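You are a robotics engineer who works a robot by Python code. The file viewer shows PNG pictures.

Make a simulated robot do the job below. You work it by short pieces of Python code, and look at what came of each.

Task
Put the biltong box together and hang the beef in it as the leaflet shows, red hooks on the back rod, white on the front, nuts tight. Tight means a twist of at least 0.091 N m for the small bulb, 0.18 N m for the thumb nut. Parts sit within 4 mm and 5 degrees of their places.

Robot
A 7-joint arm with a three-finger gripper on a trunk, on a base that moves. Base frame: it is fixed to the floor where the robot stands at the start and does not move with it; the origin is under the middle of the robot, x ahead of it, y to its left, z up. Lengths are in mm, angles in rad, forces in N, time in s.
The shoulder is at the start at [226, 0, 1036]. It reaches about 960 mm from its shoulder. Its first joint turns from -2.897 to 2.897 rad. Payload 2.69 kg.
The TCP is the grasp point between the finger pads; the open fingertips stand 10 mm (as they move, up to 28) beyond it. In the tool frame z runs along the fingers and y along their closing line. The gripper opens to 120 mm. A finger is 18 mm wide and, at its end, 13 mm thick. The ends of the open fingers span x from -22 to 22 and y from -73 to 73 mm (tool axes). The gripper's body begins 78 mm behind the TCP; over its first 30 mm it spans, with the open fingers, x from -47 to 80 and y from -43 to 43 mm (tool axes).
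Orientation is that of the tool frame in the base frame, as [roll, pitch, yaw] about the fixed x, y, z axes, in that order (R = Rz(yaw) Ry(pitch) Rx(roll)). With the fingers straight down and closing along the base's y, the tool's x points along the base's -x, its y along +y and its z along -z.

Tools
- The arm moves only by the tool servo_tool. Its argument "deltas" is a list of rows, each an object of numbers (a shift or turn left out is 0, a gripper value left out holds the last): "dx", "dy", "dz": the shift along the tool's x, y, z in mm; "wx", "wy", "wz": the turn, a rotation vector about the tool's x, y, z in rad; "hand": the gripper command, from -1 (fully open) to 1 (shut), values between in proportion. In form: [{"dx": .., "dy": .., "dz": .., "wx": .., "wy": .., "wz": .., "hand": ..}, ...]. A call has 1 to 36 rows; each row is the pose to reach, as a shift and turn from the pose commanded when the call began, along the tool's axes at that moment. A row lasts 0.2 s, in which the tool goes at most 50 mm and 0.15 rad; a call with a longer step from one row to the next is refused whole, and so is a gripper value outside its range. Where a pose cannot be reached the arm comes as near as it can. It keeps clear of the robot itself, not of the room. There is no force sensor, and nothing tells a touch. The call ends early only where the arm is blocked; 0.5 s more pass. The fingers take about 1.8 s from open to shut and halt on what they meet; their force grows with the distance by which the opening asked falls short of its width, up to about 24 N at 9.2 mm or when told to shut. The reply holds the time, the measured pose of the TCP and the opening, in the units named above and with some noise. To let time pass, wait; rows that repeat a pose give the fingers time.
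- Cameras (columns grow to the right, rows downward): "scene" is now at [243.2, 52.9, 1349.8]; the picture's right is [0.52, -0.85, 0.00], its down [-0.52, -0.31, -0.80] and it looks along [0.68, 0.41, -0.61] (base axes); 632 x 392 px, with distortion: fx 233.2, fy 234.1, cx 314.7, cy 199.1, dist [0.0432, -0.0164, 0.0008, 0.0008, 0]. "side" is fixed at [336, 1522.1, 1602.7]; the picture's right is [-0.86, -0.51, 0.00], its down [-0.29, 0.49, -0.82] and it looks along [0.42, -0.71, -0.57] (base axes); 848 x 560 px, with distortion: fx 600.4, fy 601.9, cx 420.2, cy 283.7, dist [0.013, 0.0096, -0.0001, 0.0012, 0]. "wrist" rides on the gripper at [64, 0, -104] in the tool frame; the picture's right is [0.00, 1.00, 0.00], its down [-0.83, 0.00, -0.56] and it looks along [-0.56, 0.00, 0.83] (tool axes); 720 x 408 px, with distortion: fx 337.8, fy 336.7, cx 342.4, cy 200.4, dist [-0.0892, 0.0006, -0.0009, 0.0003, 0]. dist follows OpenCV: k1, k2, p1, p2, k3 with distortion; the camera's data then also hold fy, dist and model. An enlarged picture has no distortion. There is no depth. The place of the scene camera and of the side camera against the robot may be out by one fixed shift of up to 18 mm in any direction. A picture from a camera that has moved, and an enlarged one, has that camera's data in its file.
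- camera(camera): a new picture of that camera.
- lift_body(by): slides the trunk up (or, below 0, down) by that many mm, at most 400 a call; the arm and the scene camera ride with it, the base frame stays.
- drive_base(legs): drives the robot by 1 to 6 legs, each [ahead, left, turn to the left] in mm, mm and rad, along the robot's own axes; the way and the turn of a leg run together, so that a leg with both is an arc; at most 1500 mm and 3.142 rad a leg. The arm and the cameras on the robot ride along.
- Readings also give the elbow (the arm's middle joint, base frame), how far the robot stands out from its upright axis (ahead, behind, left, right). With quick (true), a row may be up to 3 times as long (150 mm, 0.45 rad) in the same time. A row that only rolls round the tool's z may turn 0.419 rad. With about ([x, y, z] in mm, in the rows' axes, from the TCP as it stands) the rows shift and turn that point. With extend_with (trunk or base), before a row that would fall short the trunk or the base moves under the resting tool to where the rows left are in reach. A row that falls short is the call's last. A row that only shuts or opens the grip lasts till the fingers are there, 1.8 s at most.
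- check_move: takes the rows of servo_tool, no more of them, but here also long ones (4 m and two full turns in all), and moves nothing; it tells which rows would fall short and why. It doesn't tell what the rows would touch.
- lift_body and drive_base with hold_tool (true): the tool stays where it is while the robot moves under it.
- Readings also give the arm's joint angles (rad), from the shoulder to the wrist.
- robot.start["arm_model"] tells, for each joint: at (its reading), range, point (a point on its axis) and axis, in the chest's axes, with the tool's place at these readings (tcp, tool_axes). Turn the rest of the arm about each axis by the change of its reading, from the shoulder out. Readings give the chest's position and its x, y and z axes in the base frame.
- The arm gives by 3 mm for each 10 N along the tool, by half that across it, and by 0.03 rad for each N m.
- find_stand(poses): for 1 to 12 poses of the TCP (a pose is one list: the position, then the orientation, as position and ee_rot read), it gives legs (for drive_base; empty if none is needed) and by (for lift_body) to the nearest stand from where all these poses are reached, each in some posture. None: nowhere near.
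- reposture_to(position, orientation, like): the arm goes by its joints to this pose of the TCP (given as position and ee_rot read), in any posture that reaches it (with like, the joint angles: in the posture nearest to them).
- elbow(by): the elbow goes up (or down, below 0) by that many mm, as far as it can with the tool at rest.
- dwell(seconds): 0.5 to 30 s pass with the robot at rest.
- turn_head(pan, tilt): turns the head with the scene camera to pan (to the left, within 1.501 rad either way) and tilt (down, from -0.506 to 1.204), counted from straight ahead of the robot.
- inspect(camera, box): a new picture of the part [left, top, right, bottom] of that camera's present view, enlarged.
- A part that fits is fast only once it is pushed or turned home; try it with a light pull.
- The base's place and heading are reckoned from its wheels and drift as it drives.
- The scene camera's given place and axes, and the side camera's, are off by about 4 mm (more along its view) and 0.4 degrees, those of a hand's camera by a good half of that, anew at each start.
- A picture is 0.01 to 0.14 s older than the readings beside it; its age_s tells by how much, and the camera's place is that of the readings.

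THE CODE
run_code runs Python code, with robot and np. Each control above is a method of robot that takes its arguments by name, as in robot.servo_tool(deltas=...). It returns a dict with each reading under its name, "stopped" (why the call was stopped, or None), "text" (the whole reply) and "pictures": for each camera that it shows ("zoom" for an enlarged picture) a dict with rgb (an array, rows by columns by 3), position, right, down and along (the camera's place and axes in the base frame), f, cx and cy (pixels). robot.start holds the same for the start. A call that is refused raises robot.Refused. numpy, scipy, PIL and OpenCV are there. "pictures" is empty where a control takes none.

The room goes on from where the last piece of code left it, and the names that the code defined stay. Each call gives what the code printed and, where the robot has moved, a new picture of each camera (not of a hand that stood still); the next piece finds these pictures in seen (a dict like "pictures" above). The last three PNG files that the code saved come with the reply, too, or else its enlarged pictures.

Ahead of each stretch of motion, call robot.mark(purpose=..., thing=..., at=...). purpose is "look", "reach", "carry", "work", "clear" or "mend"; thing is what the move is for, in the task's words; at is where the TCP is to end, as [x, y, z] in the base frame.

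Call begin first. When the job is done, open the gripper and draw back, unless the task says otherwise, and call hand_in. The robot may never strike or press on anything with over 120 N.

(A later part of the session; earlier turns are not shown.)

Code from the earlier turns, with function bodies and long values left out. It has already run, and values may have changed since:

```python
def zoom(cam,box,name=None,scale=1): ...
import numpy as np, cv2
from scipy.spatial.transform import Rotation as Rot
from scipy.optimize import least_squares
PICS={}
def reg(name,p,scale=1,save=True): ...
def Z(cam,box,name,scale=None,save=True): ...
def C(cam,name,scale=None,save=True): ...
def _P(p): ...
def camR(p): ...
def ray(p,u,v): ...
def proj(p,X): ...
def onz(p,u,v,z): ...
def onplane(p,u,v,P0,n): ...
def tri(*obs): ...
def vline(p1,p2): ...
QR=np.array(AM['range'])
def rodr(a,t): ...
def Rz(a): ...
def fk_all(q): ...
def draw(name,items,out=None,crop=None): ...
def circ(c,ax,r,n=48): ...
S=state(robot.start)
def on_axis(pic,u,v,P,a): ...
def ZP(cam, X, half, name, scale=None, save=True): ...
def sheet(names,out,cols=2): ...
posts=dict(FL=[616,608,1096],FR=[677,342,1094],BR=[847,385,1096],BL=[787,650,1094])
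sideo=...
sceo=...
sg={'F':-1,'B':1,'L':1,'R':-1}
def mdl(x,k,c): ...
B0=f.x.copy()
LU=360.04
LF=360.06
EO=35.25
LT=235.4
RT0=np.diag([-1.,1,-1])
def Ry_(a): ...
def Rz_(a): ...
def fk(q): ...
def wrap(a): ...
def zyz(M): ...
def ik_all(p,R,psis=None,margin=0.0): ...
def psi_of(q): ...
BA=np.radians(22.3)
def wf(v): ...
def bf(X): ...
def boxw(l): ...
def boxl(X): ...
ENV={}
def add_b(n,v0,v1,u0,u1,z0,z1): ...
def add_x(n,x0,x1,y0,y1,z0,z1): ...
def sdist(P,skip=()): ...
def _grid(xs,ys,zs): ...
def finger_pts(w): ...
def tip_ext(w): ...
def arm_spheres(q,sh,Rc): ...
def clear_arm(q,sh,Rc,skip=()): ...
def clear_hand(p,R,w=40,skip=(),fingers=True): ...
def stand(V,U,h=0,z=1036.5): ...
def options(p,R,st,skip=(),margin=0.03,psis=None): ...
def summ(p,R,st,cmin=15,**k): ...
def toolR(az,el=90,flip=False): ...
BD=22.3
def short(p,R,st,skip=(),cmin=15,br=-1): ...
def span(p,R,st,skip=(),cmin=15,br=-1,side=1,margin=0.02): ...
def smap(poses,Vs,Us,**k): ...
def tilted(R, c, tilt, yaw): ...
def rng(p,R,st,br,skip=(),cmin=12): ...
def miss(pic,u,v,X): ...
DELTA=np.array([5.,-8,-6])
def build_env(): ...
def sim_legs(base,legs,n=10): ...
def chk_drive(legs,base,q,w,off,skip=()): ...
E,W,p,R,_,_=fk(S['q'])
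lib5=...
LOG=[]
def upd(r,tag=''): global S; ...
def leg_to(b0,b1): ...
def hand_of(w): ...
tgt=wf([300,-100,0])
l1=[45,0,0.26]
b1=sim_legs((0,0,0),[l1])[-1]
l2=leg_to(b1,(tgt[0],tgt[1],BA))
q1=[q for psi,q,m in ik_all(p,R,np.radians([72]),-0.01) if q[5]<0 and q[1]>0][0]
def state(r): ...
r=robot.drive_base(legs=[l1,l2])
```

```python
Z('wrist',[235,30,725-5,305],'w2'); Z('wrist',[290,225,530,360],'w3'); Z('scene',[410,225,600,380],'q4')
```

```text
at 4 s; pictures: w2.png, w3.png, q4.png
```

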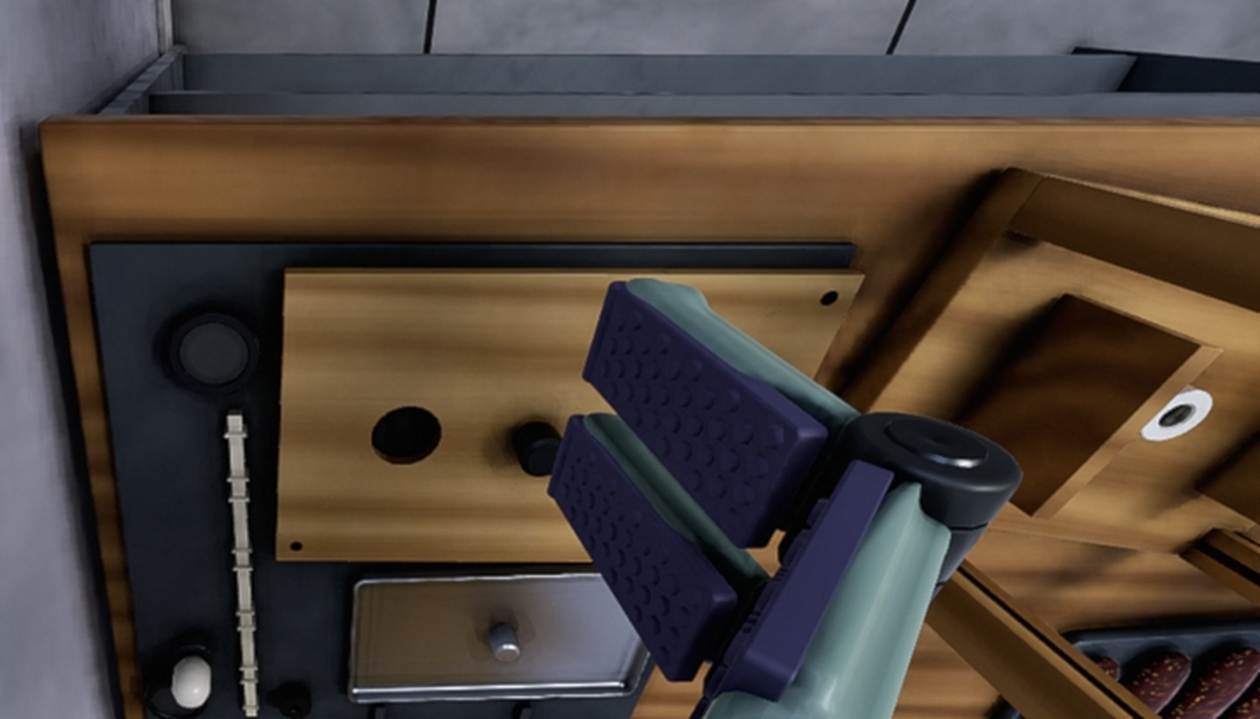

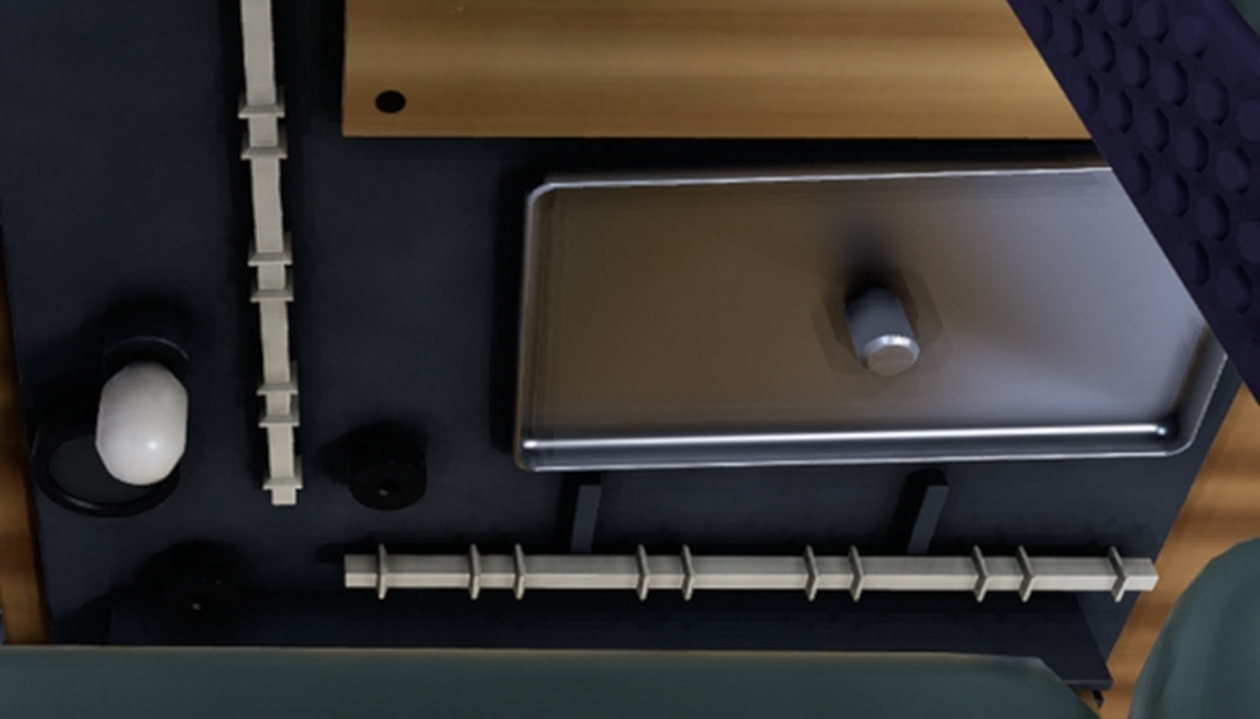

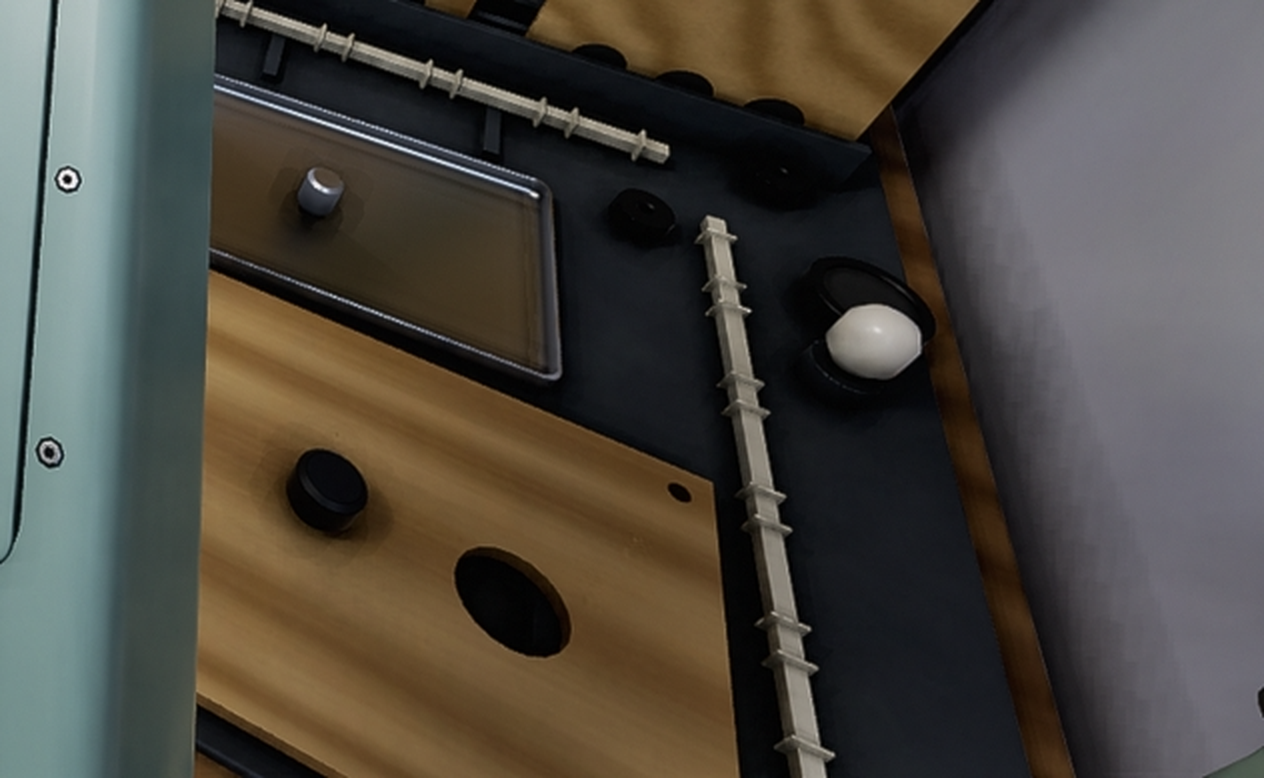

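```python
lib6=r'''
OBS=[]   # (landmark, picture, u, v)
META={}  # picture -> (camera, stand, time)
STAND=0
def tag(name,cam,stand=None,t=None): META[name]=(cam,STAND if stand is None else stand,S['t'] if t is None else t)
def rv(x): return Rot.from_rotvec(x).as_matrix()
CAL=dict(shift=np.zeros(3),side=np.zeros(6),scene=np.zeros(6),wrist=np.zeros(6),st={0:np.zeros(3)},tn={})
STC={0:np.zeros(3)}
def o2w(X,R=None,stand=None,cal=None):
    cal=cal or CAL; k=STAND if stand is None else stand; d=cal['st'][k]; Q=Rz(d[2]); c=STC[k]
    Y=Q@(np.array(X,float)-c)+c+[d[0],d[1],0]
    return Y if R is None else (Y,Q@R)
def w2o(X,R=None,stand=None):
    k=STAND if stand is None else stand; d=CAL['st'][k]; Q=Rz(-d[2]); c=STC[k]
    Y=Q@(np.array(X,float)-c-[d[0],d[1],0])+c
    return Y if R is None else (Y,Q@R)
def campose(name,cal=None):
    cal=cal or CAL; p=PICS[name]; cam,k,t=META[name]
    if '_R0' not in p: p['_R0']=camR(p); p['_p0']=np.array(p['position'],float)
    R=p['_R0']; o=p['_p0']; m=cal[cam]
    o=o+R@m[:3]; R=R@rv(m[3:])
    if cam=='side': return o+cal['shift'],R
    if cam=='scene': o=o+cal['shift']
    if (cam,t) in cal['tn']: n=cal['tn'][cam,t]; o=o+n[:3]; R=rv(n[3:])@R
    return o2w(o,R,k,cal)
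def fix(name):
    """write the calibrated pose into the picture, so ray/proj/tri work in the true frame"""
    o,R=campose(name); p=PICS[name]; p['position']=o; p['right'],p['down'],p['along']=R.T
def fixall():
    for n in META:
        if n in PICS: fix(n)
def ncoord(name,u,v):
    p=PICS[name]; o,d=ray(name,u,v); c=camR(p).T@d; return c[:2]/c[2]
BOXP={}
for k_ in ('FL','FR','BR','BL'):
    for c_ in ('FL','FR','BR','BL'): BOXP[k_+'_'+c_]=(k_,c_)
'''
open('lib6.py','w').write(lib6); exec(lib6)
for n in ['sa','sd','h2','p3','p5','b2']+['pc'+k for k in posts]: tag(n,'scene',0,0)
for n in ['q1']: tag(n,'scene',0,1.1)
for n in ['sb','sc','se','s0','h1','p1','p2','p4','p6','b1','b3','r1','wl']+['ps'+k for k in posts]: tag(n,'side',0,0)
tag('w1','wrist',0,0); tag('w0','wrist',0,0)
STAND=1; STC[1]=np.array([*S['sh'][:2],0]); CAL['st'][1]=np.zeros(3)
tag('w2','wrist'); tag('w3','wrist'); tag('q4','scene')
def ob(l,*lst):
    for n,u,v in lst: OBS.append((l,n,u,v))
ob('lidholeFL',('sa',996,642),('sb',705,468),('w1',813,185),('w2',829,298))
ob('lidholeBR',('b3',834,263),('w3',390,102),('q4',679,492))
ob('lidcBR',('b3',798,244),('w3',342,136),('q4',713,482))
ob('lidcFR',('sb',720,272),('w2',285,273),('q1',558,703))
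ob('lidknob',('sa',1227,540),('b3',1097,412),('q4',332,480))
ob('trayknob',('b3',465,459),('w3',891,359),('q4',324,178),('sa',1178,398))
ob('bulb',('p6',965,283),('q1',558,118),('w3',142,423),('q4',874,342))
ob('sock',('b1',687,476),('b2',609,349),('w2',1177,415))
ob('matFR',('sb',727,235),('w1',116,294),('w2',90,245))
ob('vent2',('q1',652,607),('b3',1278,217),('w2',213,353),('w1',240,347))
ob('supR_FLtop',('b1',1102,18),('b2',837,391),('w2',1222,349))
ob('supR_FRtop',('b2',881,395),('w2',1201,345),('w1',1185,260))
ob('supR_FRbot',('b2',893,600),('w2',1066,294),('w1',999,243))
ob('supR_BRtop',('w2',1033,516),('w1',1116,342),('b3',1048,715))
ob('supL_FL',('b1',921,637),('b2',146,249)); ob('supL_BR',('b1',283,479),('b2',378,39))
for n,o in dict(s1L=[('p1',793,526),('p3',137,273)],s1R=[('p1',1116,8),('p3',1133,310)],s2L=[('p2',680,544),('p5',92,262)],s2R=[('p2',947,120),('p5',1139,303)],
  gL=[('p1',197,335),('p3',413,156)],gR=[('p2',267,208),('p5',733,154)],cL=[('p1',638,357),('p3',416,235)],cR=[('p2',651,225),('p5',798,238)]).items(): ob(n,*o)
for k in sceo:
    for c in sceo[k]:
        u,v=sceo[k][c]; u2,v2=sideo[k][c]; ob(k+'_'+c,('pc'+k,u%632,v%389),('ps'+k,u2%678,v2%452))
lib7=r'''
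def bundle(levels=(),verbose=True,stand_sig=(6,6,0.01)):
    from scipy.sparse import lil_matrix
    lms=sorted({o[0] for o in OBS}); NC=[ncoord(o[1],o[2],o[3]) for o in OBS]
    sts=sorted({META[o[1]][1] for o in OBS if META[o[1]][0]!='side'}-{0}); tns=sorted({(META[o[1]][0],META[o[1]][2]) for o in OBS if META[o[1]][0]=='wrist'})
    L0=[]
    for l in lms:
        oo=[o[1:] for o in OBS if o[0]==l]; L0.append(LM[l] if l in LM else tri(*oo)[0])
    x0=np.concatenate([CAL['shift'],CAL['side'],CAL['scene'],CAL['wrist']]+[CAL['st'][k] for k in sts]+[CAL['tn'].get(k,np.zeros(6)) for k in tns]+L0)
    nC=21+3*len(sts)+6*len(tns)
    sig=np.concatenate([[10]*3,[3,3,4,.005,.005,.005]*2,[1.5,1.5,2,.003,.003,.003],list(stand_sig)*len(sts),[.4,.4,.4,.0012,.0012,.0012]*len(tns)])
    def unpack(x):
        c=dict(shift=x[:3],side=x[3:9],scene=x[9:15],wrist=x[15:21],st=dict(CAL['st']),tn={}); i=21
        for k in sts: c['st'][k]=x[i:i+3]; i+=3
        for k in tns: c['tn'][k]=x[i:i+6]; i+=6
        return c,{l:x[nC+3*j:nC+3*j+3] for j,l in enumerate(lms)}
    fs=[PICS[o[1]]['f']*PICS[o[1]]['scale'] for o in OBS]; sg_=[max(1.3/f,0.00025) for f in fs]
    def res(x):
        c,L=unpack(x); P={n:campose(n,c) for n in {o[1] for o in OBS}}; r=[]
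        for o,nc,s in zip(OBS,NC,sg_):
            oo,R=P[o[1]]; y=R.T@(L[o[0]]-oo); r.append((y[:2]/y[2]-nc)/s)
        r=list(np.concatenate(r))
        for g in levels:
            z=np.array([L[l][2] for l in g if l in L]); r+=list((z-z.mean())/0.15)
        return np.concatenate([r,x[:nC]/sig])
    f=least_squares(res,x0,x_scale=np.concatenate([sig,np.ones(3*len(lms))]),loss='soft_l1',f_scale=1.5)
    c,L=unpack(f.x); CAL.update(c); LM.update(L); fixall()
    if verbose:
        cov=np.linalg.inv(f.jac.T@f.jac); sd=np.sqrt(np.diag(cov))
        print('cost',f.cost,'shift',c['shift'],sd[:3])
        for i,k in enumerate(('side','scene','wrist')): print(k,c[k][:3],c[k][3:]*1000,'sd',sd[3+6*i:6+6*i],sd[6+6*i:9+6*i]*1000)
        for j,k in enumerate(sts): print('stand',k,c['st'][k]*[1,1,1000],sd[21+3*j:24+3*j]*[1,1,1000])
        for i,o in enumerate(OBS):
            if np.abs(f.fun[2*i:2*i+2]).max()>2.5: print('  out',o,f.fun[2*i:2*i+2])
    return f
'''
open('lib7.py','w').write(lib7); exec(lib7); LM={}
LEV=[[k+'_'+c for k in posts for c in posts],['s1L','s1R','s2L','s2R','gL','gR','cL','cR'],['lidholeFL','lidholeBR','lidcBR','lidcFR'],['supR_FLtop','supR_FRtop','supR_BRtop','supL_FL','supL_BR']]
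f=bundle(LEV)
for l in ['bulb','sock','lidholeFL','lidholeBR','trayknob','FL_S','BR_S','vent2','matFR']: print(l,LM[l],bf(LM[l]))
```

```text
cost 308.1916337706581 shift [  8.49 -13.32  -7.09] [3.62 4.11 3.21]
side [-0.82  0.02  3.05] [-0.97 -1.03  3.61] sd [2.83 2.43 4.09] [0.59 2.06 1.54]
scene [-5.84 -0.22 -0.4 ] [-1.43  0.17  4.5 ] sd [3.78 2.37 2.74] [0.78 2.34 1.44]
wrist [-0.68  0.28  0.02] [-3.95 -0.25 -7.33] sd [1.57 1.48 1.95] [2.53 2.26 2.57]
stand 1 [ 1.41  5.13 -6.08] [1.35 1.72 2.56]
  out ('lidholeFL', 'w1', 813, 185) [-4.25  2.33]
  out ('supR_FRtop', 'w1', 1185, 260) [ 14.68 -26.22]
  out ('supR_FRbot', 'w1', 999, 243) [ 49.69 -86.68]
  out ('supR_BRtop', 'w1', 1116, 342) [-7.52  1.62]
  out ('supR_BRtop', 'b3', 1048, 715) [0.17 2.61]
bulb [1157.76   68.82  826.64] [1097.29 -375.65  826.64]
sock [738.79 489.   825.11] [869.09 172.09 825.11]
lidholeFL [761.49 277.55 806.71] [809.86 -32.16 806.71]
lidholeBR [1026.22   93.1   806.71] [ 984.79 -303.27  806.71]
trayknob [1056.12  276.11  813.73] [1081.9  -145.29  813.73]
FL_S [ 623.49  601.26 1104.62] [ 805.01  319.7  1104.62]
BR_S [ 854.47  375.82 1104.62] [ 933.17   23.48 1104.62]
vent2 [916.46  -7.83 807.18] [ 844.94 -355.    807.18]
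matFR [890.01 -88.55 788.42] [ 789.84 -419.65  788.42]
at 4 s; pictures: none, as the robot has not moved
```

```python
OBS[:]=[o for o in OBS if not(o[0].startswith('supR') and o[1]=='w1')]
f=bundle(LEV)
def fitbox():
    global B0
    K=[(k,c) for k in posts for c in list(posts)+['S'] if k+'_'+c in LM]
    f=least_squares(lambda x:np.concatenate([mdl(x,*k)-LM[k[0]+'_'+k[1]] for k in K]),B0); B0=f.x.copy(); print('box',f.x,np.degrees(f.x[3]),np.abs(f.fun).max())
fitbox()
for l in ['bulb','sock','lidholeFL','lidholeBR','lidknob','trayknob','vent2','matFR','s1L','s1R','s2L','s2R','gL','gR','cL','cR']: print(l,LM[l],bf(LM[l]))
print(boxl(LM['sock']),boxl(LM['supR_FLtop']),boxl(LM['supL_FL']))
print('bench',[bf(onz('w2',u,v,783)) for u,v in [(42,124),(600,121),(1200,124),(113,700)]], bf(onz('s0',518,368,783)),bf(onz('s0',238,860,783)),bf(onz('s0',944,890,783)))
print('corner',bf([*vline([('s0',540,5),('s0',551,160)],[('sd',884,2),('sd',806,215)]),0]))
print('baseboard',[bf(onz('wl',u,v,0)) for u,v in [(25,396),(1265,515)]],bf(onz('w2',176,45,0)),bf(onz('w2',160,45,80)))
```

```text
cost 23.24300650142196 shift [ 1.78 -6.78 -6.17] [2.83 3.5  3.19]
side [-1.06  0.01  1.36] [-0.93 -2.66  3.05] sd [2.86 2.42 3.68] [0.58 2.   1.46]
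scene [-0.29  1.09 -2.39] [-2.03  0.29  3.82] sd [2.42 2.35 2.71] [0.76 2.2  1.36]
wrist [ 0.12  0.2  -0.04] [-0.85 -1.9  -5.85] sd [1.46 1.47 1.94] [2.08 2.29 2.45]
stand 1 [ 0.53  3.11 -2.27] [1.19 1.71 2.59]
box [ 735.84  491.58 1084.62    0.23   87.14  137.09   12.84   19.22] 13.324217732251142 0.2539805556839383
bulb [1158.13   69.54  823.9 ] [1097.9  -375.12  823.9 ]
sock [735.77 491.96 822.58] [867.42 175.97 822.58]
lidholeFL [759.51 278.77 803.89] [808.49 -30.28 803.89]
lidholeBR [1025.78   93.68  803.87] [ 984.61 -302.56  803.87]
lidknob [892.09 186.48 828.66] [ 896.13 -165.98  828.66]
trayknob [1055.47  277.91  810.82] [1081.98 -143.38  810.82]
vent2 [915.68  -8.07 804.19] [ 844.14 -354.93  804.19]
matFR [889.31 -89.47 785.56] [ 788.85 -420.23  785.56]
s1L [1172.25  437.09 1064.47] [1250.44  -40.42 1064.47]
s1R [1233.42  291.77 1064.55] [1251.88 -198.08 1064.55]
s2L [1245.09  262.56 1064.49] [1251.59 -229.53 1064.49]
s2R [1306.31  116.45 1064.47] [1252.8  -387.95 1064.47]
gL [1260.15  425.1  1064.45] [1327.21  -84.86 1064.45]
gR [1359.42  187.28 1064.52] [1328.81 -342.57 1064.52]
cL [1215.33  406.3  1064.48] [1278.6   -85.25 1064.48]
cR [1314.94  168.68 1064.51] [1280.6  -342.89 1064.51]
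[   0.02    0.39 -262.04] [ -49.71  -84.49 -215.57] [ -50.08   95.76 -215.55]
bench [array([ 730.6, -437.4,  783. ]), array([ 727.33, -165.4 ,  783.  ]), array([726.6 , 126.35, 783.  ]), array([1173.19, -445.91,  783.  ])] [1370.35 -110.55  783.  ] [1367.76  817.47  783.  ] [725.54 751.38 783.  ]
corner [1379.71 -448.22    0.  ]
baseboard [array([ 566.3, -445.1,    0. ]), array([-369.44, -451.64,    0.  ])] [ 751.74 -439.64    0.  ] [ 746.24 -453.73   80.  ]
at 4 s; pictures: none, as the robot has not moved
```

```python
ZT=780.
def build_env():
    ENV.clear()
    add_b('bench',726,1374,-440,805,700,ZT); add_b('wallB',1379,1500,-600,2000,0,2500)
    ENV['wallR']=(wf([1100,-449-100,1200]),Rz(BA+np.radians(0.4)),np.array([2000,100,1300.]))
    for k in posts:
        x,y=sg[k[0]]*87,sg[k[1]]*137; add_x('post'+k,x-13,x+13,y-13,y+13,-304,20 if k in('FL','BR') else 0)
    add_x('base',-100,100,-150,150,-304,-279); add_x('supL',-50,50,84,96,-279,-215.5); add_x('supR',-50,50,-96,-84,-279,-215.5)
    add_b('s1',1251,1256,-198,-40,786,1065); add_b('s2',1252,1257,-388,-229,786,1065); add_b('clear',1279,1285,-343,-85,786,1065); add_b('green',1327,1333,-343,-85,786,1065)
    add_b('rack',1238,1332,-395,-34,786,821)
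    for i,(z0,z1) in enumerate(zip(np.linspace(780,1044,7)[:-1],np.linspace(780,1044,7)[1:])):
        add_b('leaf%d'%i,838+(z0-780)/264*143,1025 if i==0 else 990,380,812,z0,z1)
build_env(); BZ=np.degrees(B0[3])
lib8=r'''
CMD=None   # commanded pose, robot's own (odometry) frame
def cur():
    return o2w(*CMD)
def meas(): return o2w(S['p'],S['R'])
def cur_stand(): return o2w(S['sh'],S['Rc'])
def rlog(R): return Rot.from_matrix(R).as_rotvec()
def make_path(wps,start=None,v=40.,w=0.125,blend=40.,vend=None,ease=True):
    """wps: list of (p,R,width or None) in the true frame. Returns list of (p,R,width), one for each 0.2 s row, corners rounded."""
    p0,R0=start or cur(); P=[np.array(p0,float)];Rs=[R0];Ws=[WCMD]
    for wp in wps:
        P.append(np.array(wp[0],float)); Rs.append(Rs[-1] if wp[1] is None else wp[1]); Ws.append(Ws[-1] if len(wp)<3 or wp[2] is None else wp[2])
    k=v/w; seg=[max(np.linalg.norm(P[i+1]-P[i]),k*np.linalg.norm(rlog(Rs[i].T@Rs[i+1])),1e-3) for i in range(len(P)-1)]; s=np.r_[0,np.cumsum(seg)]
    def at(x):
        x=min(max(x,0),s[-1]); i=min(np.searchsorted(s,x,'right')-1,len(seg)-1); t=(x-s[i])/seg[i]
        return P[i]+t*(P[i+1]-P[i]),Rs[i]@rv(t*rlog(Rs[i].T@Rs[i+1])),Ws[i]+t*(Ws[i+1]-Ws[i])
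    def sm(x):
        h=min(blend,x,s[-1]-x)
        p,R,wd=at(x)
        if h<1e-6 or len(seg)==1: return p,R,wd
        A=[at(x+d) for d in np.linspace(-h,h,9)]
        return np.mean([a[0] for a in A],0),R@rv(np.mean([rlog(R.T@a[1]) for a in A],0)),wd
    xs=np.linspace(0,s[-1],400); ve=vend or v*0.35
    vel=np.minimum(v,np.minimum(np.sqrt((0.45*v)**2+2*0.35*v*xs),np.sqrt(ve**2+2*0.2*v*(s[-1]-xs)*(ve/(0.35*v))))) if ease else np.full(400,v)
    T=np.r_[0,np.cumsum(np.diff(xs)/((vel[1:]+vel[:-1])/2))]; n=max(1,int(np.ceil(T[-1])))
    return [sm(x) for x in np.interp(np.linspace(0,T[-1],n+1)[1:],T,xs)]
def rows_of(path,cmd=None):
    p0,R0=cmd or CMD; rows=[]
    for p,R,wd in path:
        p,R=w2o(p,R); d=R0.T@(p-p0); a=rlog(R0.T@R)
        rows.append(dict(dx=float(d[0]),dy=float(d[1]),dz=float(d[2]),wx=float(a[0]),wy=float(a[1]),wz=float(a[2]),hand=hand_of(wd)))
    return rows
def run_path(path,tagn='',**kw):
    global CMD,WCMD
    i=0
    while i<len(path):
        n=min(36,len(path)-i)
        if len(path)-i>36 and len(path)-i<44: n=(len(path)-i)//2
        ch=path[i:i+n]; r=robot.servo_tool(deltas=rows_of(ch),**kw); upd(r,tagn); i+=n
        CMD=w2o(ch[-1][0],ch[-1][1]); WCMD=ch[-1][2]
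        e=S['p']-CMD[0]; a=rlog(S['R']@CMD[1].T); print('   err',e,a*1000)
        if r.get('stopped') or np.linalg.norm(e)>6 or np.linalg.norm(a)>0.05:
            print('   !!',r['text'][:300]); CMD=(S['p'].copy(),S['R'].copy()); return False
    return True
def predict(path,st=None,q=None,skip=(),dpsi=0,held=None,every=1,verbose=True):
    """follow the path keeping the elbow swivel as near as limits allow; report least clearances"""
    sh,Rc=st or cur_stand(); q=S['q'] if q is None else q; psi=psi_of(q)+np.radians(dpsi); worst=(1e9,'',0); wh=(1e9,'',0); wo=(1e9,'',0); ps=[]
    for i,(p,R,wd) in enumerate(path):
        best=None
        for d in np.radians([0]+[s*a for a in range(2,62,2) for s in (1,-1)]):
            c=[x for x in ik_all(Rc.T@(p-sh),Rc.T@R,[psi+d],0.0) if np.abs(x[1]-q).max()<(1.3 if i else 2.0)]
            if c: best=min(c,key=lambda x:np.abs(x[1]-q).max()); break
        if best is None:
            if verbose: print('  NO IK at row',i,'of',len(path),'q',q,'psi',np.degrees(psi))
            return None
        psi,q=best[0],best[1]; ps.append(int(round(np.degrees(psi))))
        c=clear_arm(q,sh,Rc,skip); worst=min(worst,(*c,i)); c=clear_hand(p,R,wd,skip); wh=min(wh,(*c,i))
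        if held is not None:
            names,D=sdist(held@R.T+p,skip); j=np.unravel_index(D.argmin(),D.shape); wo=min(wo,(D.min(),names[j[0]],i))
    if verbose: print('  rows',len(path),'arm %.0f %s @%d'%worst,'| hand %.0f %s @%d'%wh,('| held %.0f %s @%d'%wo if held is not None else ''),'psi',ps[::max(1,len(ps)//8)],ps[-1],'q',q)
    return q
def check(path):
    r=robot.check_move(deltas=rows_of(path[:36])); print('  check:',r['text'])
'''
open('lib8.py','w').write(lib8); exec(lib8)
CMD=(S['p'].copy(),S['R'].copy()); WCMD=120
Rb=toolR(BD+180); bulb=LM['bulb']
path=make_path([(bulb+[0,0,17+60],Rb,50)])
for d in (-30,0,20,40): predict(path,dpsi=d)
check(path)
```

```text
rows 12 arm 29 wrist/wallR @11 | hand 28 finger/wallR @11  psi [68, 68, 68, 68, 68, 68, 68, 68, 68, 68, 68, 68] 68 q [-0.12  1.91  1.81  1.15 -1.98 -1.5  -0.97]
  rows 12 arm 22 upper/postFR @5 | hand 28 finger/wallR @11  psi [74, 74, 74, 74, 74, 74, 74, 74, 74, 74, 74, 74] 74 q [-0.13  1.85  1.72  1.15 -1.89 -1.55 -0.99]
  rows 12 arm -9 upper/postFR @3 | hand 28 finger/wallR @11  psi [94, 94, 94, 94, 94, 94, 94, 94, 94, 94, 94, 94] 94 q [-0.13  1.67  1.43  1.15 -1.6  -1.74 -1.03]
  rows 12 arm -5 elbow/postBR @4 | hand 28 finger/wallR @11  psi [100, 100, 100, 100, 100, 100, 100, 100, 100, 100, 100, 100] 100 q [-0.12  1.61  1.34  1.15 -1.51 -1.8  -1.03]
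  check: every row is in reach
at 4 s; pictures: scene, wrist, side
```

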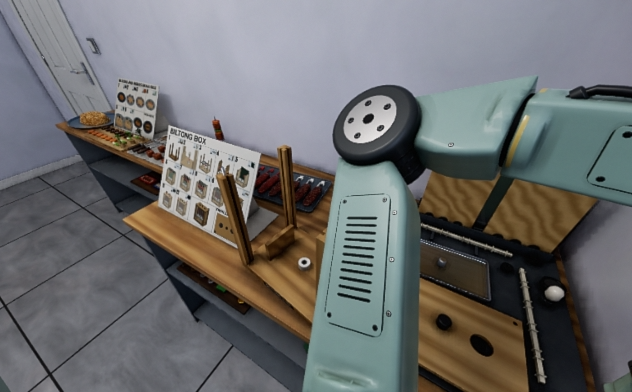

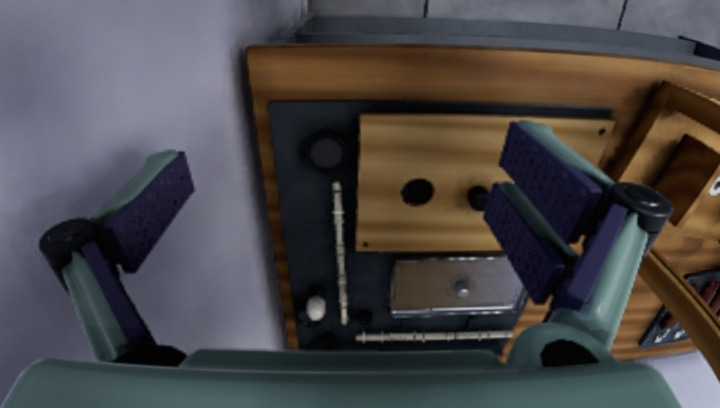

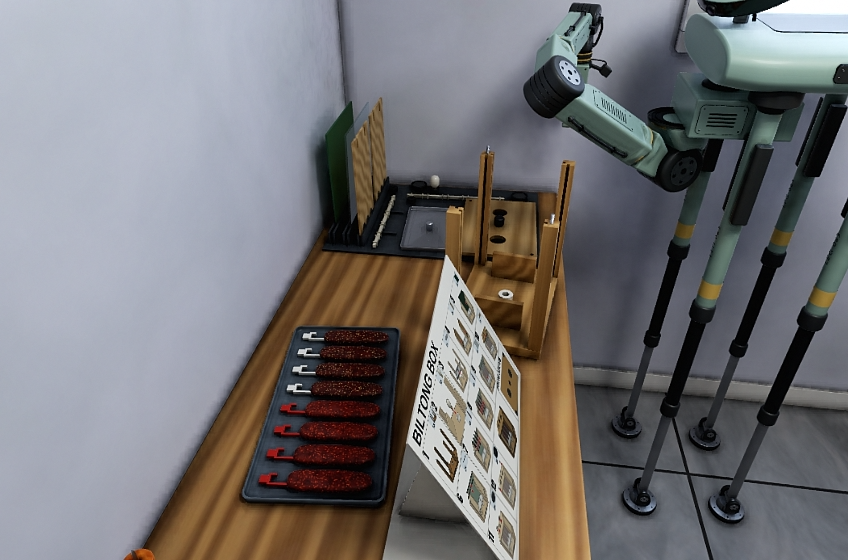

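```python
p0,R0=cur()
path=make_path([(p0+wf([110,-25,-15]),Rb,85)],v=30)
for d in (0,15,25): predict(path,dpsi=d)
run_path(path,'reach')
```

```text
rows 6 arm 33 upper/postFR @0 | hand 25 finger/wallR @5  psi [74, 74, 74, 74, 74, 74] 74 q [-0.42  2.08  1.26  1.89 -2.16 -1.67 -1.59]
  rows 6 arm 8 upper/postFR @2 | hand 25 finger/wallR @5  psi [89, 89, 89, 89, 89, 89] 89 q [-0.34  1.88  1.14  1.89 -2.02 -1.86 -1.7 ]
  rows 6 arm 12 elbow/postBR @3 | hand 25 finger/wallR @5  psi [99, 99, 99, 99, 99, 99] 99 q [-0.27  1.76  1.05  1.89 -1.94 -1.99 -1.76]
reach t=6.0 stop=None p=[ 919.1  -16.9 1042.3] w=85.0 q=[-0.37  1.96  1.18  1.89 -2.08 -1.78 -1.65] psi=83 base=[309.3, 13.0, 0.395] chestz=1036
    joints allow a turn about the tool's z of [4.712, -1.396]
   err [1.18 0.44 0.2 ] [-0.21  2.07 -0.89]
at 6 s; pictures: scene, wrist, side
```

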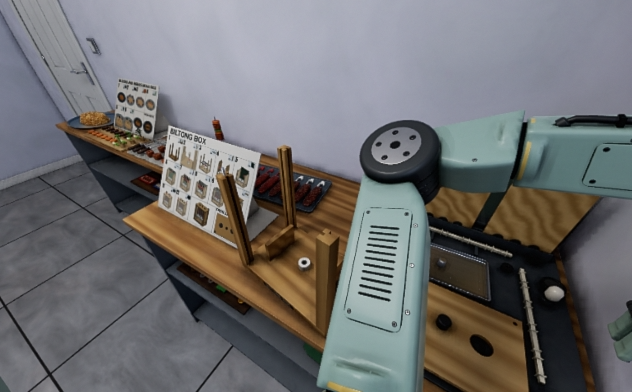

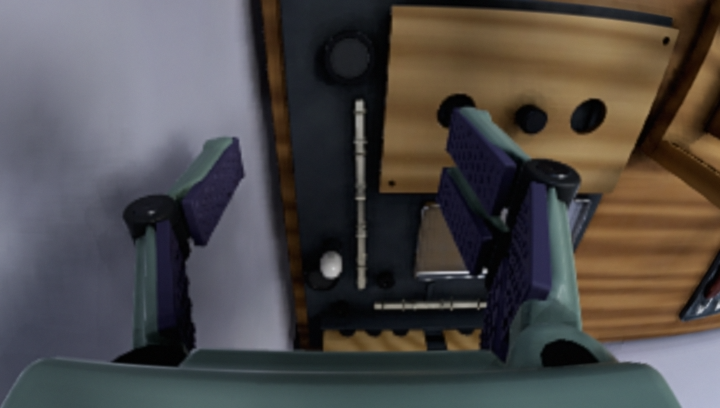

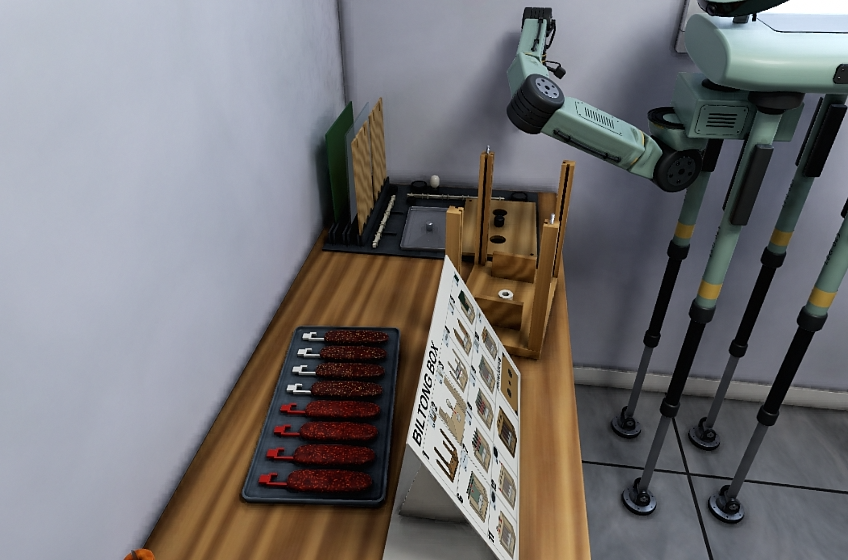

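```python
lib9=r'''
def jac(q):
    R=np.eye(3); o=np.zeros(3); ax=[];og=[]
    for i in range(7):
        if i==3: o=R@np.array([EO,0,-LU])
        if i==4: o=o+R@np.array([-EO,0,-LF])
        ax.append(-R[:,2] if i%2==0 else -R[:,1]); og.append(o); R=R@(Rz_(q[i]) if i%2==0 else Ry_(q[i]))
    p=o+R@np.array([0,0,-LT]); ax=np.array(ax); og=np.array(og)
    return np.vstack([np.cross(ax,p-og).T/1000,ax.T]),p,R@RT0
QM=QR.mean(1); QH=(QR[:,1]-QR[:,0])/2
NULL=dict(k=0.0,pw=1,wts=np.ones(7))
def step_ik(q,p,R,null=None):
    null=null or NULL; q=q.copy(); lo,hi=QR[:,0],QR[:,1]
    for it in range(12):
        J,pc,Rc_=jac(q); e=np.r_[(p-pc)/1000,rlog(R@Rc_.T)]
        if it>0 and np.abs(e).max()<1e-5: break
        wt=null['wts'].copy(); x=(q-QM)/QH; dq0=-null['k']*np.sign(x)*np.abs(x)**null['pw'] if it==0 else np.zeros(7)
        for _ in range(3):
            Jp=(wt[:,None]*J.T)@np.linalg.inv((J*wt)@J.T+1e-6*np.eye(6)); d0=dq0*(wt>0); dq=Jp@(e-J@d0)+d0
            bad=((q>=hi-1e-6)&(dq>0))|((q<=lo+1e-6)&(dq<0))
            if not bad.any(): break
            wt[bad]=0
        q=np.clip(q+dq*min(1,0.2/max(np.abs(dq).max(),1e-9)),lo,hi)
    J,pc,Rc_=jac(q); return q,np.linalg.norm(p-pc),np.linalg.norm(rlog(R@Rc_.T))
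def sim_q(path,q,st,null=None):
    sh,Rc=st; out=[]
    for p,R,wd in path:
        q,e,a=step_ik(q,Rc.T@(p-sh),Rc.T@R,null); out.append((q,e,a))
    return out
'''
open('lib9.py','w').write(lib9); exec(lib9)
DATA=[(path,LOG[-2][1]['q'],cur_stand(),S['q'])]
for k in (0,0.02,0.05):
    o=sim_q(path,DATA[0][1],DATA[0][2],dict(k=k,pw=1,wts=np.ones(7))); print(k,o[-1],np.degrees(psi_of(o[-1][0])))
path=make_path([(bulb+[0,0,17+60],Rb,50)])
for k in (0,0.02,0.05):
    o=sim_q(path,S['q'],cur_stand(),dict(k=k,pw=1,wts=np.ones(7))); print(k,[(int(np.degrees(psi_of(q))),int(clear_arm(q,*cur_stand())[0])) for q,e,a in o])
```

```text
0 (array([-0.4 ,  2.02,  1.22,  1.89, -2.12, -1.72, -1.62]), np.float64(5.722060044117569e-05), np.float64(1.0642820678356809e-07)) 78.1695534531285
0.02 (array([-0.39,  2.  ,  1.21,  1.89, -2.1 , -1.74, -1.63]), np.float64(6.908190850800588e-05), np.float64(1.090694100589553e-07)) 79.64838682857861
0.05 (array([-0.38,  1.98,  1.19,  1.89, -2.08, -1.77, -1.65]), np.float64(9.67839927995235e-05), np.float64(9.8378236711697e-08)) 81.72560385386598
0 [(83, 15), (84, 10), (85, 8), (85, 9), (86, 10), (86, 18), (86, 29), (86, 29), (87, 28)]
0.02 [(83, 14), (85, 9), (86, 7), (87, 7), (87, 10), (88, 18), (89, 29), (89, 29), (90, 28)]
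0.05 [(84, 13), (85, 8), (87, 5), (88, 6), (90, 10), (91, 19), (92, 29), (93, 29), (94, 28)]
at 6 s; pictures: none, as the robot has not moved
```

```python
NULL['k']=0.065
lib10=r'''
def predict(path,st=None,q=None,skip=(),held=None,verbose=True,null=None):
    st=st or cur_stand(); q=S['q'] if q is None else q; o=sim_q(path,q,st,null); worst=(1e9,'',0); wh=(1e9,'',0); wo=(1e9,'',0)
    for i,((p,R,wd),(q,e,a)) in enumerate(zip(path,o)):
        worst=min(worst,(*clear_arm(q,*st,skip),i)); wh=min(wh,(*clear_hand(p,R,wd,skip),i))
        if held is not None:
            names,D=sdist(held@R.T+p,skip); j=np.unravel_index(D.argmin(),D.shape); wo=min(wo,(D.min(),names[j[0]],i))
    es=np.array([x[1] for x in o]); ps=[int(round(np.degrees(psi_of(x[0])))) for x in o]; qs=np.array([x[0] for x in o]); mg=np.minimum(qs-QR[:,0],QR[:,1]-qs); j=np.unravel_index(mg.argmin(),mg.shape)
    if verbose: print('  rows',len(path),'arm %.0f %s @%d'%worst,'| hand %.0f %s @%d'%wh,('| held %.0f %s @%d'%wo if held is not None else ''),'| lim %.2f j%d @%d'%(mg.min(),j[1]+1,j[0]),('SHORT %.0f @%d'%(es.max(),es.argmax()) if es.max()>0.5 else ''),'psi',ps[::max(1,len(ps)//6)],ps[-1],'q',q)
    predict.res=dict(arm=worst[0],hand=wh[0],held=wo[0],short=es.max(),lim=mg.min())
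    return q
def go(path,tagn='',**kw):
    q0=S['q'].copy(); st=cur_stand(); ok=run_path(path,tagn,**kw); DATA.append((path,q0,st,S['q'].copy())); return ok
'''
open('lib10.py','w').write(lib10); exec(lib10)
path=make_path([(wf([1060,-375,1030]),Rb,58),(bulb+[0,0,17+55],Rb,50)],blend=60)
predict(path)
if predict.res['arm']>8: go(path,'reach')
```

```text
rows 11 arm 16 upper/postFR @1 | hand 25 finger/wallR @4  | lim 0.12 j6 @4  psi [85, 87, 88, 90, 92, 93, 95, 96, 98, 99, 101] 101 q [-0.12  1.6   1.34  1.15 -1.5  -1.8  -1.03]
reach t=8.7 stop=None p=[1160.    67.8  895.5] w=50.1 q=[-0.13  1.7   1.51  1.15 -1.67 -1.68 -1.02] psi=89 base=[309.3, 13.0, 0.395] chestz=1037
    joints allow a turn about the tool's z of [4.014, -1.92]
   err [ 2.32 -0.07 -0.4 ] [-4.25 -1.74 -3.89]
at 9 s; pictures: scene, wrist, side
```

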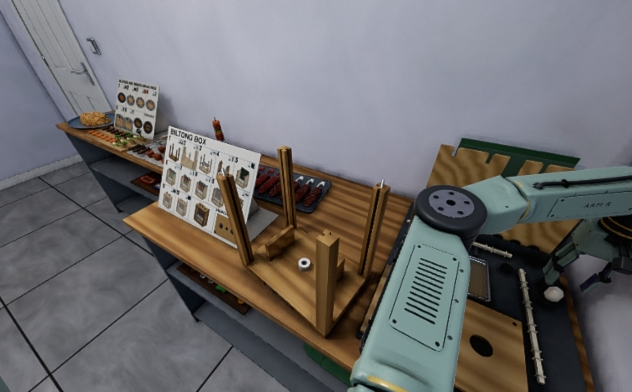

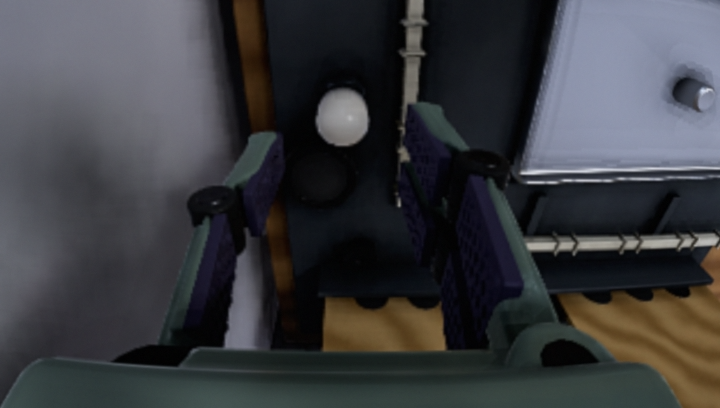

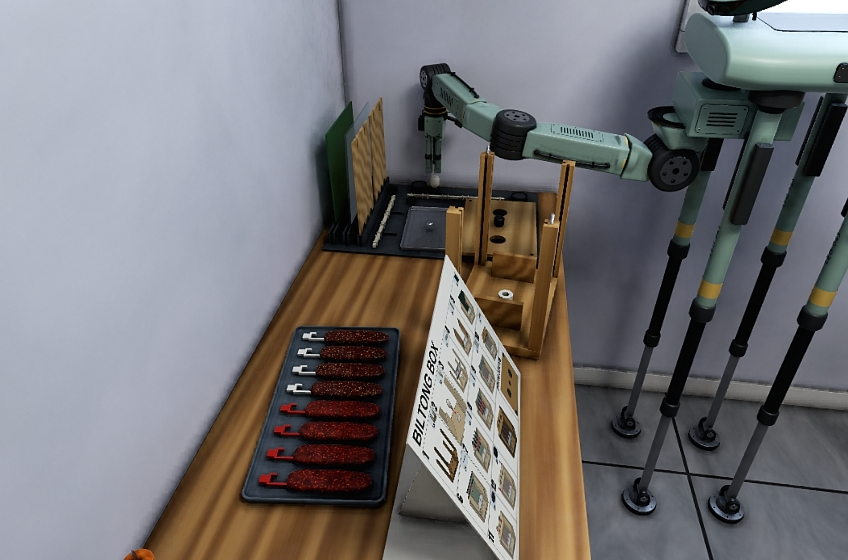

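```python
def ZT_(cam,box,name,**k):
    Z(cam,box,name,**k); tag(name,cam); fix(name)
def ZW(cam,X,half,name,scale=None,save=True):
    C(cam,'_ref',1,save=False); tag('_ref',cam); fix('_ref'); ref=PICS['_ref']
    u,v=proj('_ref',X)[0]; H,W=ref['rgb'].shape[:2]; hv=half*H/W
    l=min(max(u-half,0),W-2*half); t=min(max(v-hv,0),H-2*hv)
    ZT_(cam,[l,t,l+2*half,t+2*hv],name,scale=scale,save=save); return name
def pads(w=None,ext=28):
    w=S['w'] if w is None else w; p,R=meas(); it=[]
    for x0,x1,y in [(-22,-4,w/2),(4,22,w/2),(-9,9,-w/2)]:
        it.append(([p+R@np.array(v) for v in [(x0,y,ext-45),(x0,y,ext),(x1,y,ext),(x1,y,ext-45)]],'lime'))
    return it
ZT_('wrist',[230,70,470,206],'w4'); draw('w4',pads()+[([bulb],'red'),(circ(bulb,[0,0,1],13.5),'red')])
ZW('side',bulb+[0,0,35],40,'s4'); draw('s4',pads()+[([bulb],'red')])
```

```text
at 9 s; pictures: w4.png, s4.png
```

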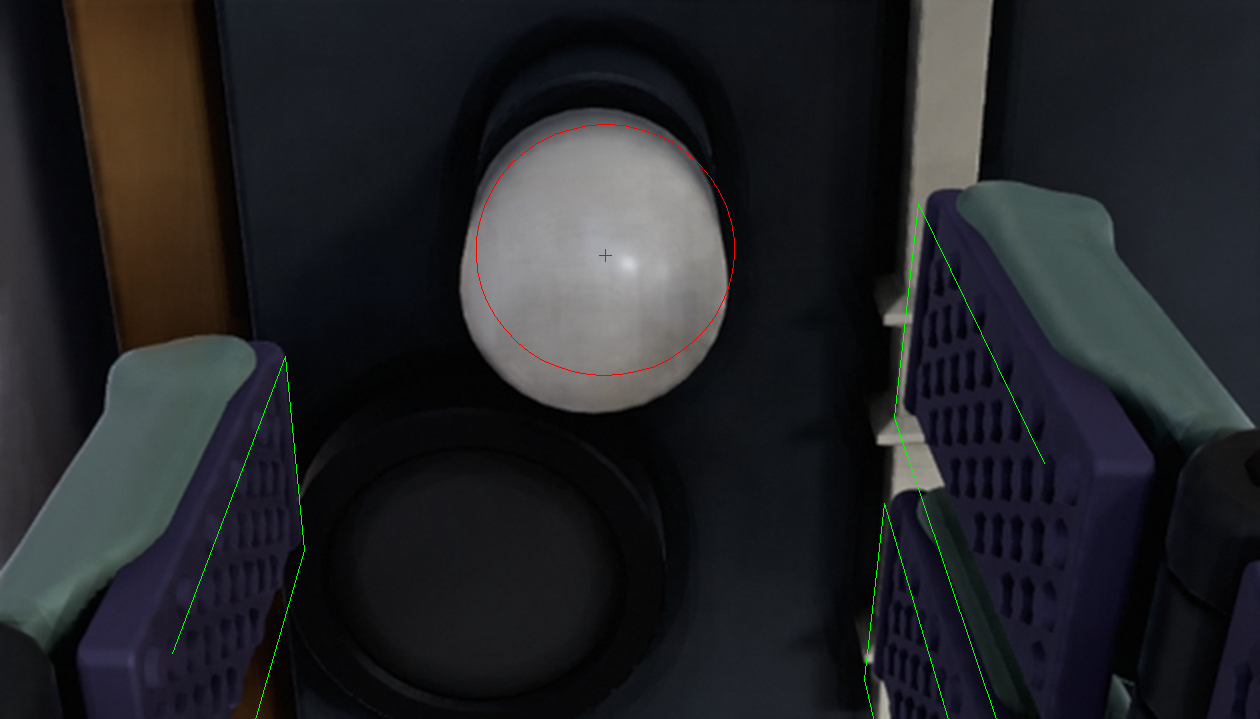

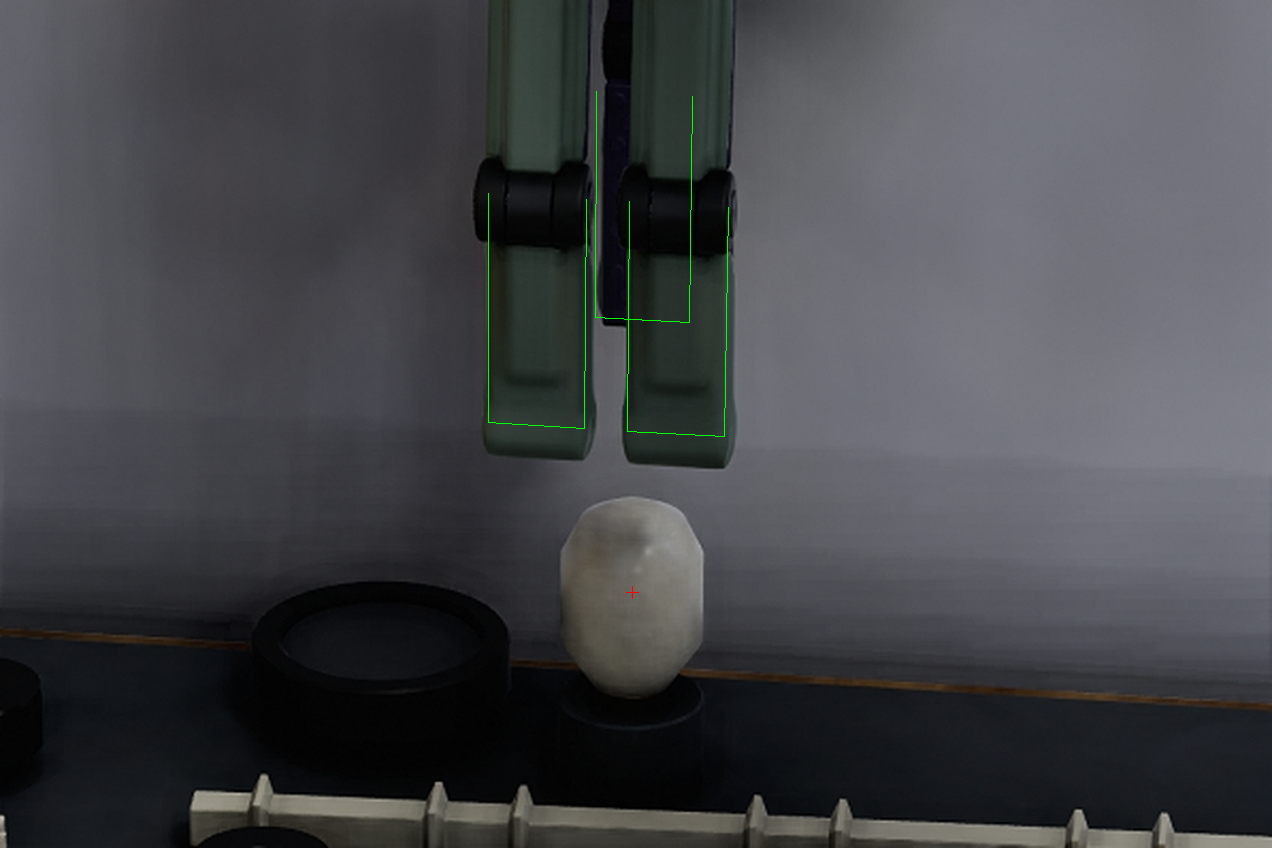

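```python
ob('bulb',('w4',594,260)); 
b=onz('w4',594-3,260,823.9); print(bf(b),bf(bulb))
def sync():
    global CMD
    CMD=(S['p'].copy(),S['R'].copy())
def grip(w,n=1): 
    p,R=cur(); return [(p,R,w)]*n
sync()
g=b+[0,0,17.5]
path=make_path([(g,Rb,40)],v=25)
path+=[(g,Rb,21.5)]
go(path,'grip')
ZT_('wrist',[230,90,470,226],'w5'); p,R=meas(); draw('w5',pads(ext=29.5)+[([p+R@[0,0,17.5]],'red'),(circ(p+R@[0,0,17.5],[0,0,1],13.5),'red')])
```

```text
[1098.4  -376.61  823.9 ] [1097.9  -375.12  823.9 ]
grip t=10.6 stop=None p=[1157.    66.7  840.8] w=26.6 q=[-0.14  1.64  1.57  1.18 -1.64 -1.61 -1.04] psi=88 base=[309.3, 13.0, 0.395] chestz=1036
    joints allow a turn about the tool's z of [4.014, -1.92]
   err [-1.71  0.02 -0.6 ] [4.17 7.15 5.09]
at 11 s; pictures: scene, wrist, side, w5.png
```

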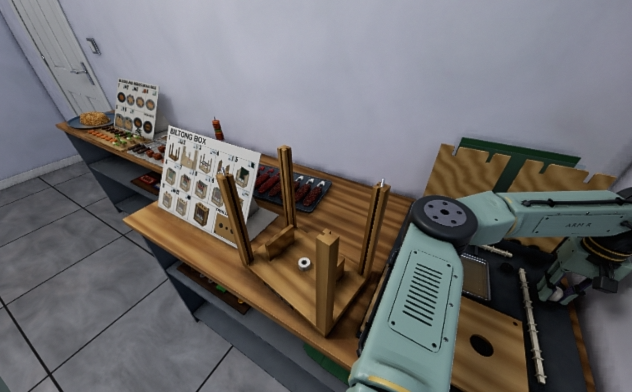

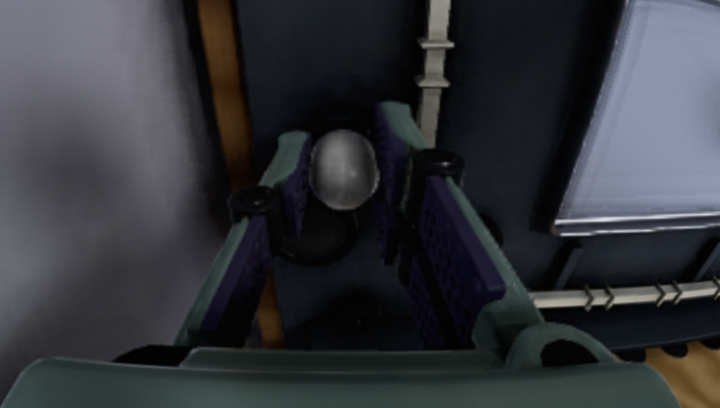

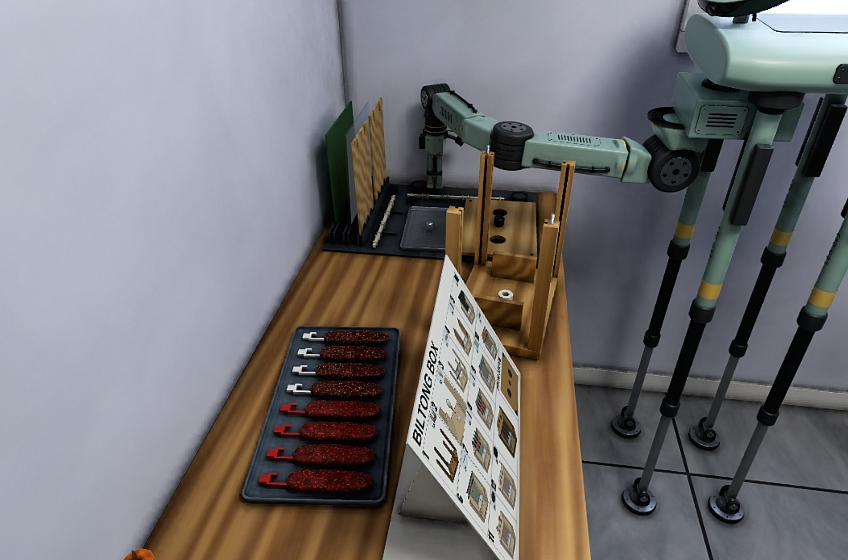

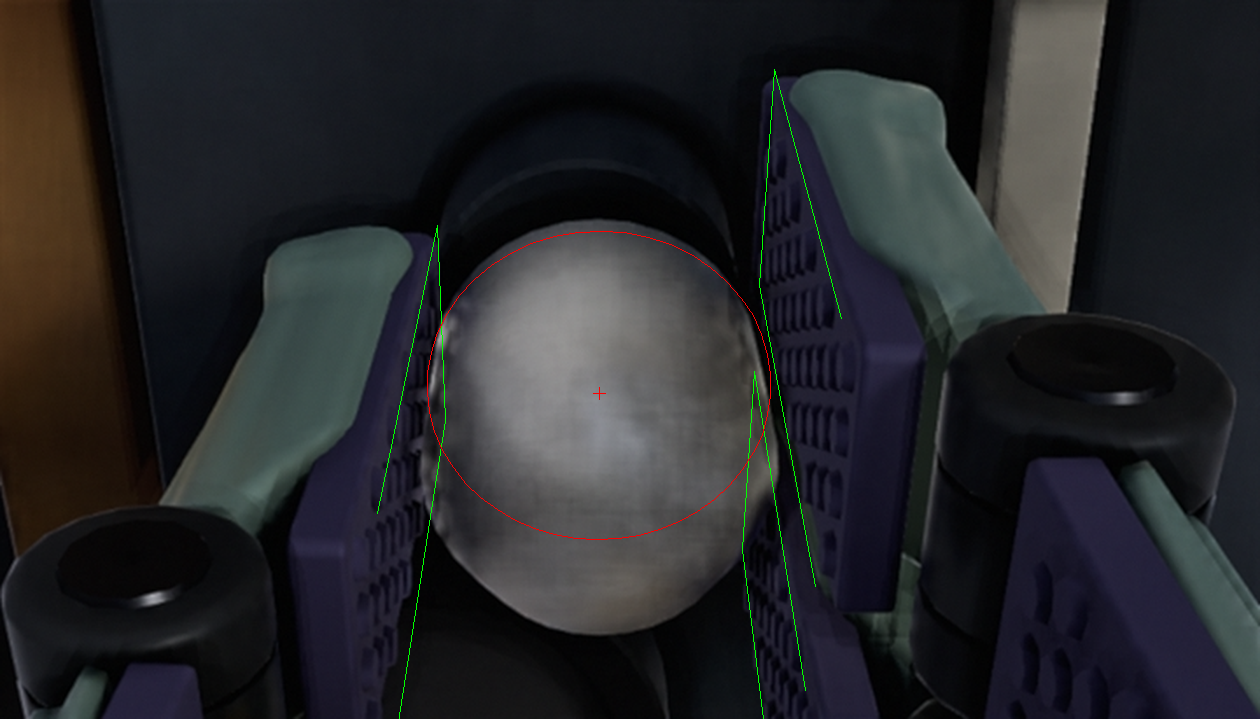

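```python
ZW('side',bulb+[0,0,5],28,'s5')
BPROF=[(-11.5-10,6.6),(-7,13.6),(7,13.6),(13.5,9.5),(16,4)]
def bulb_items(c,ax=np.array([0,0,1.]),col='red'): return [(circ(c+ax*z,ax,r),col) for z,r in BPROF]
draw('s5',pads(ext=28.5)+bulb_items(bulb))
p,R=meas(); print(R.T@(bulb-p),R.T@(b-p))
draw('w5',bulb_items(p+R@[-2,0,17]))
```

```text
[-1.16  0.71 16.9 ] [-1.65 -0.79 16.89]
at 11 s; pictures: s5.png, w5.png
```

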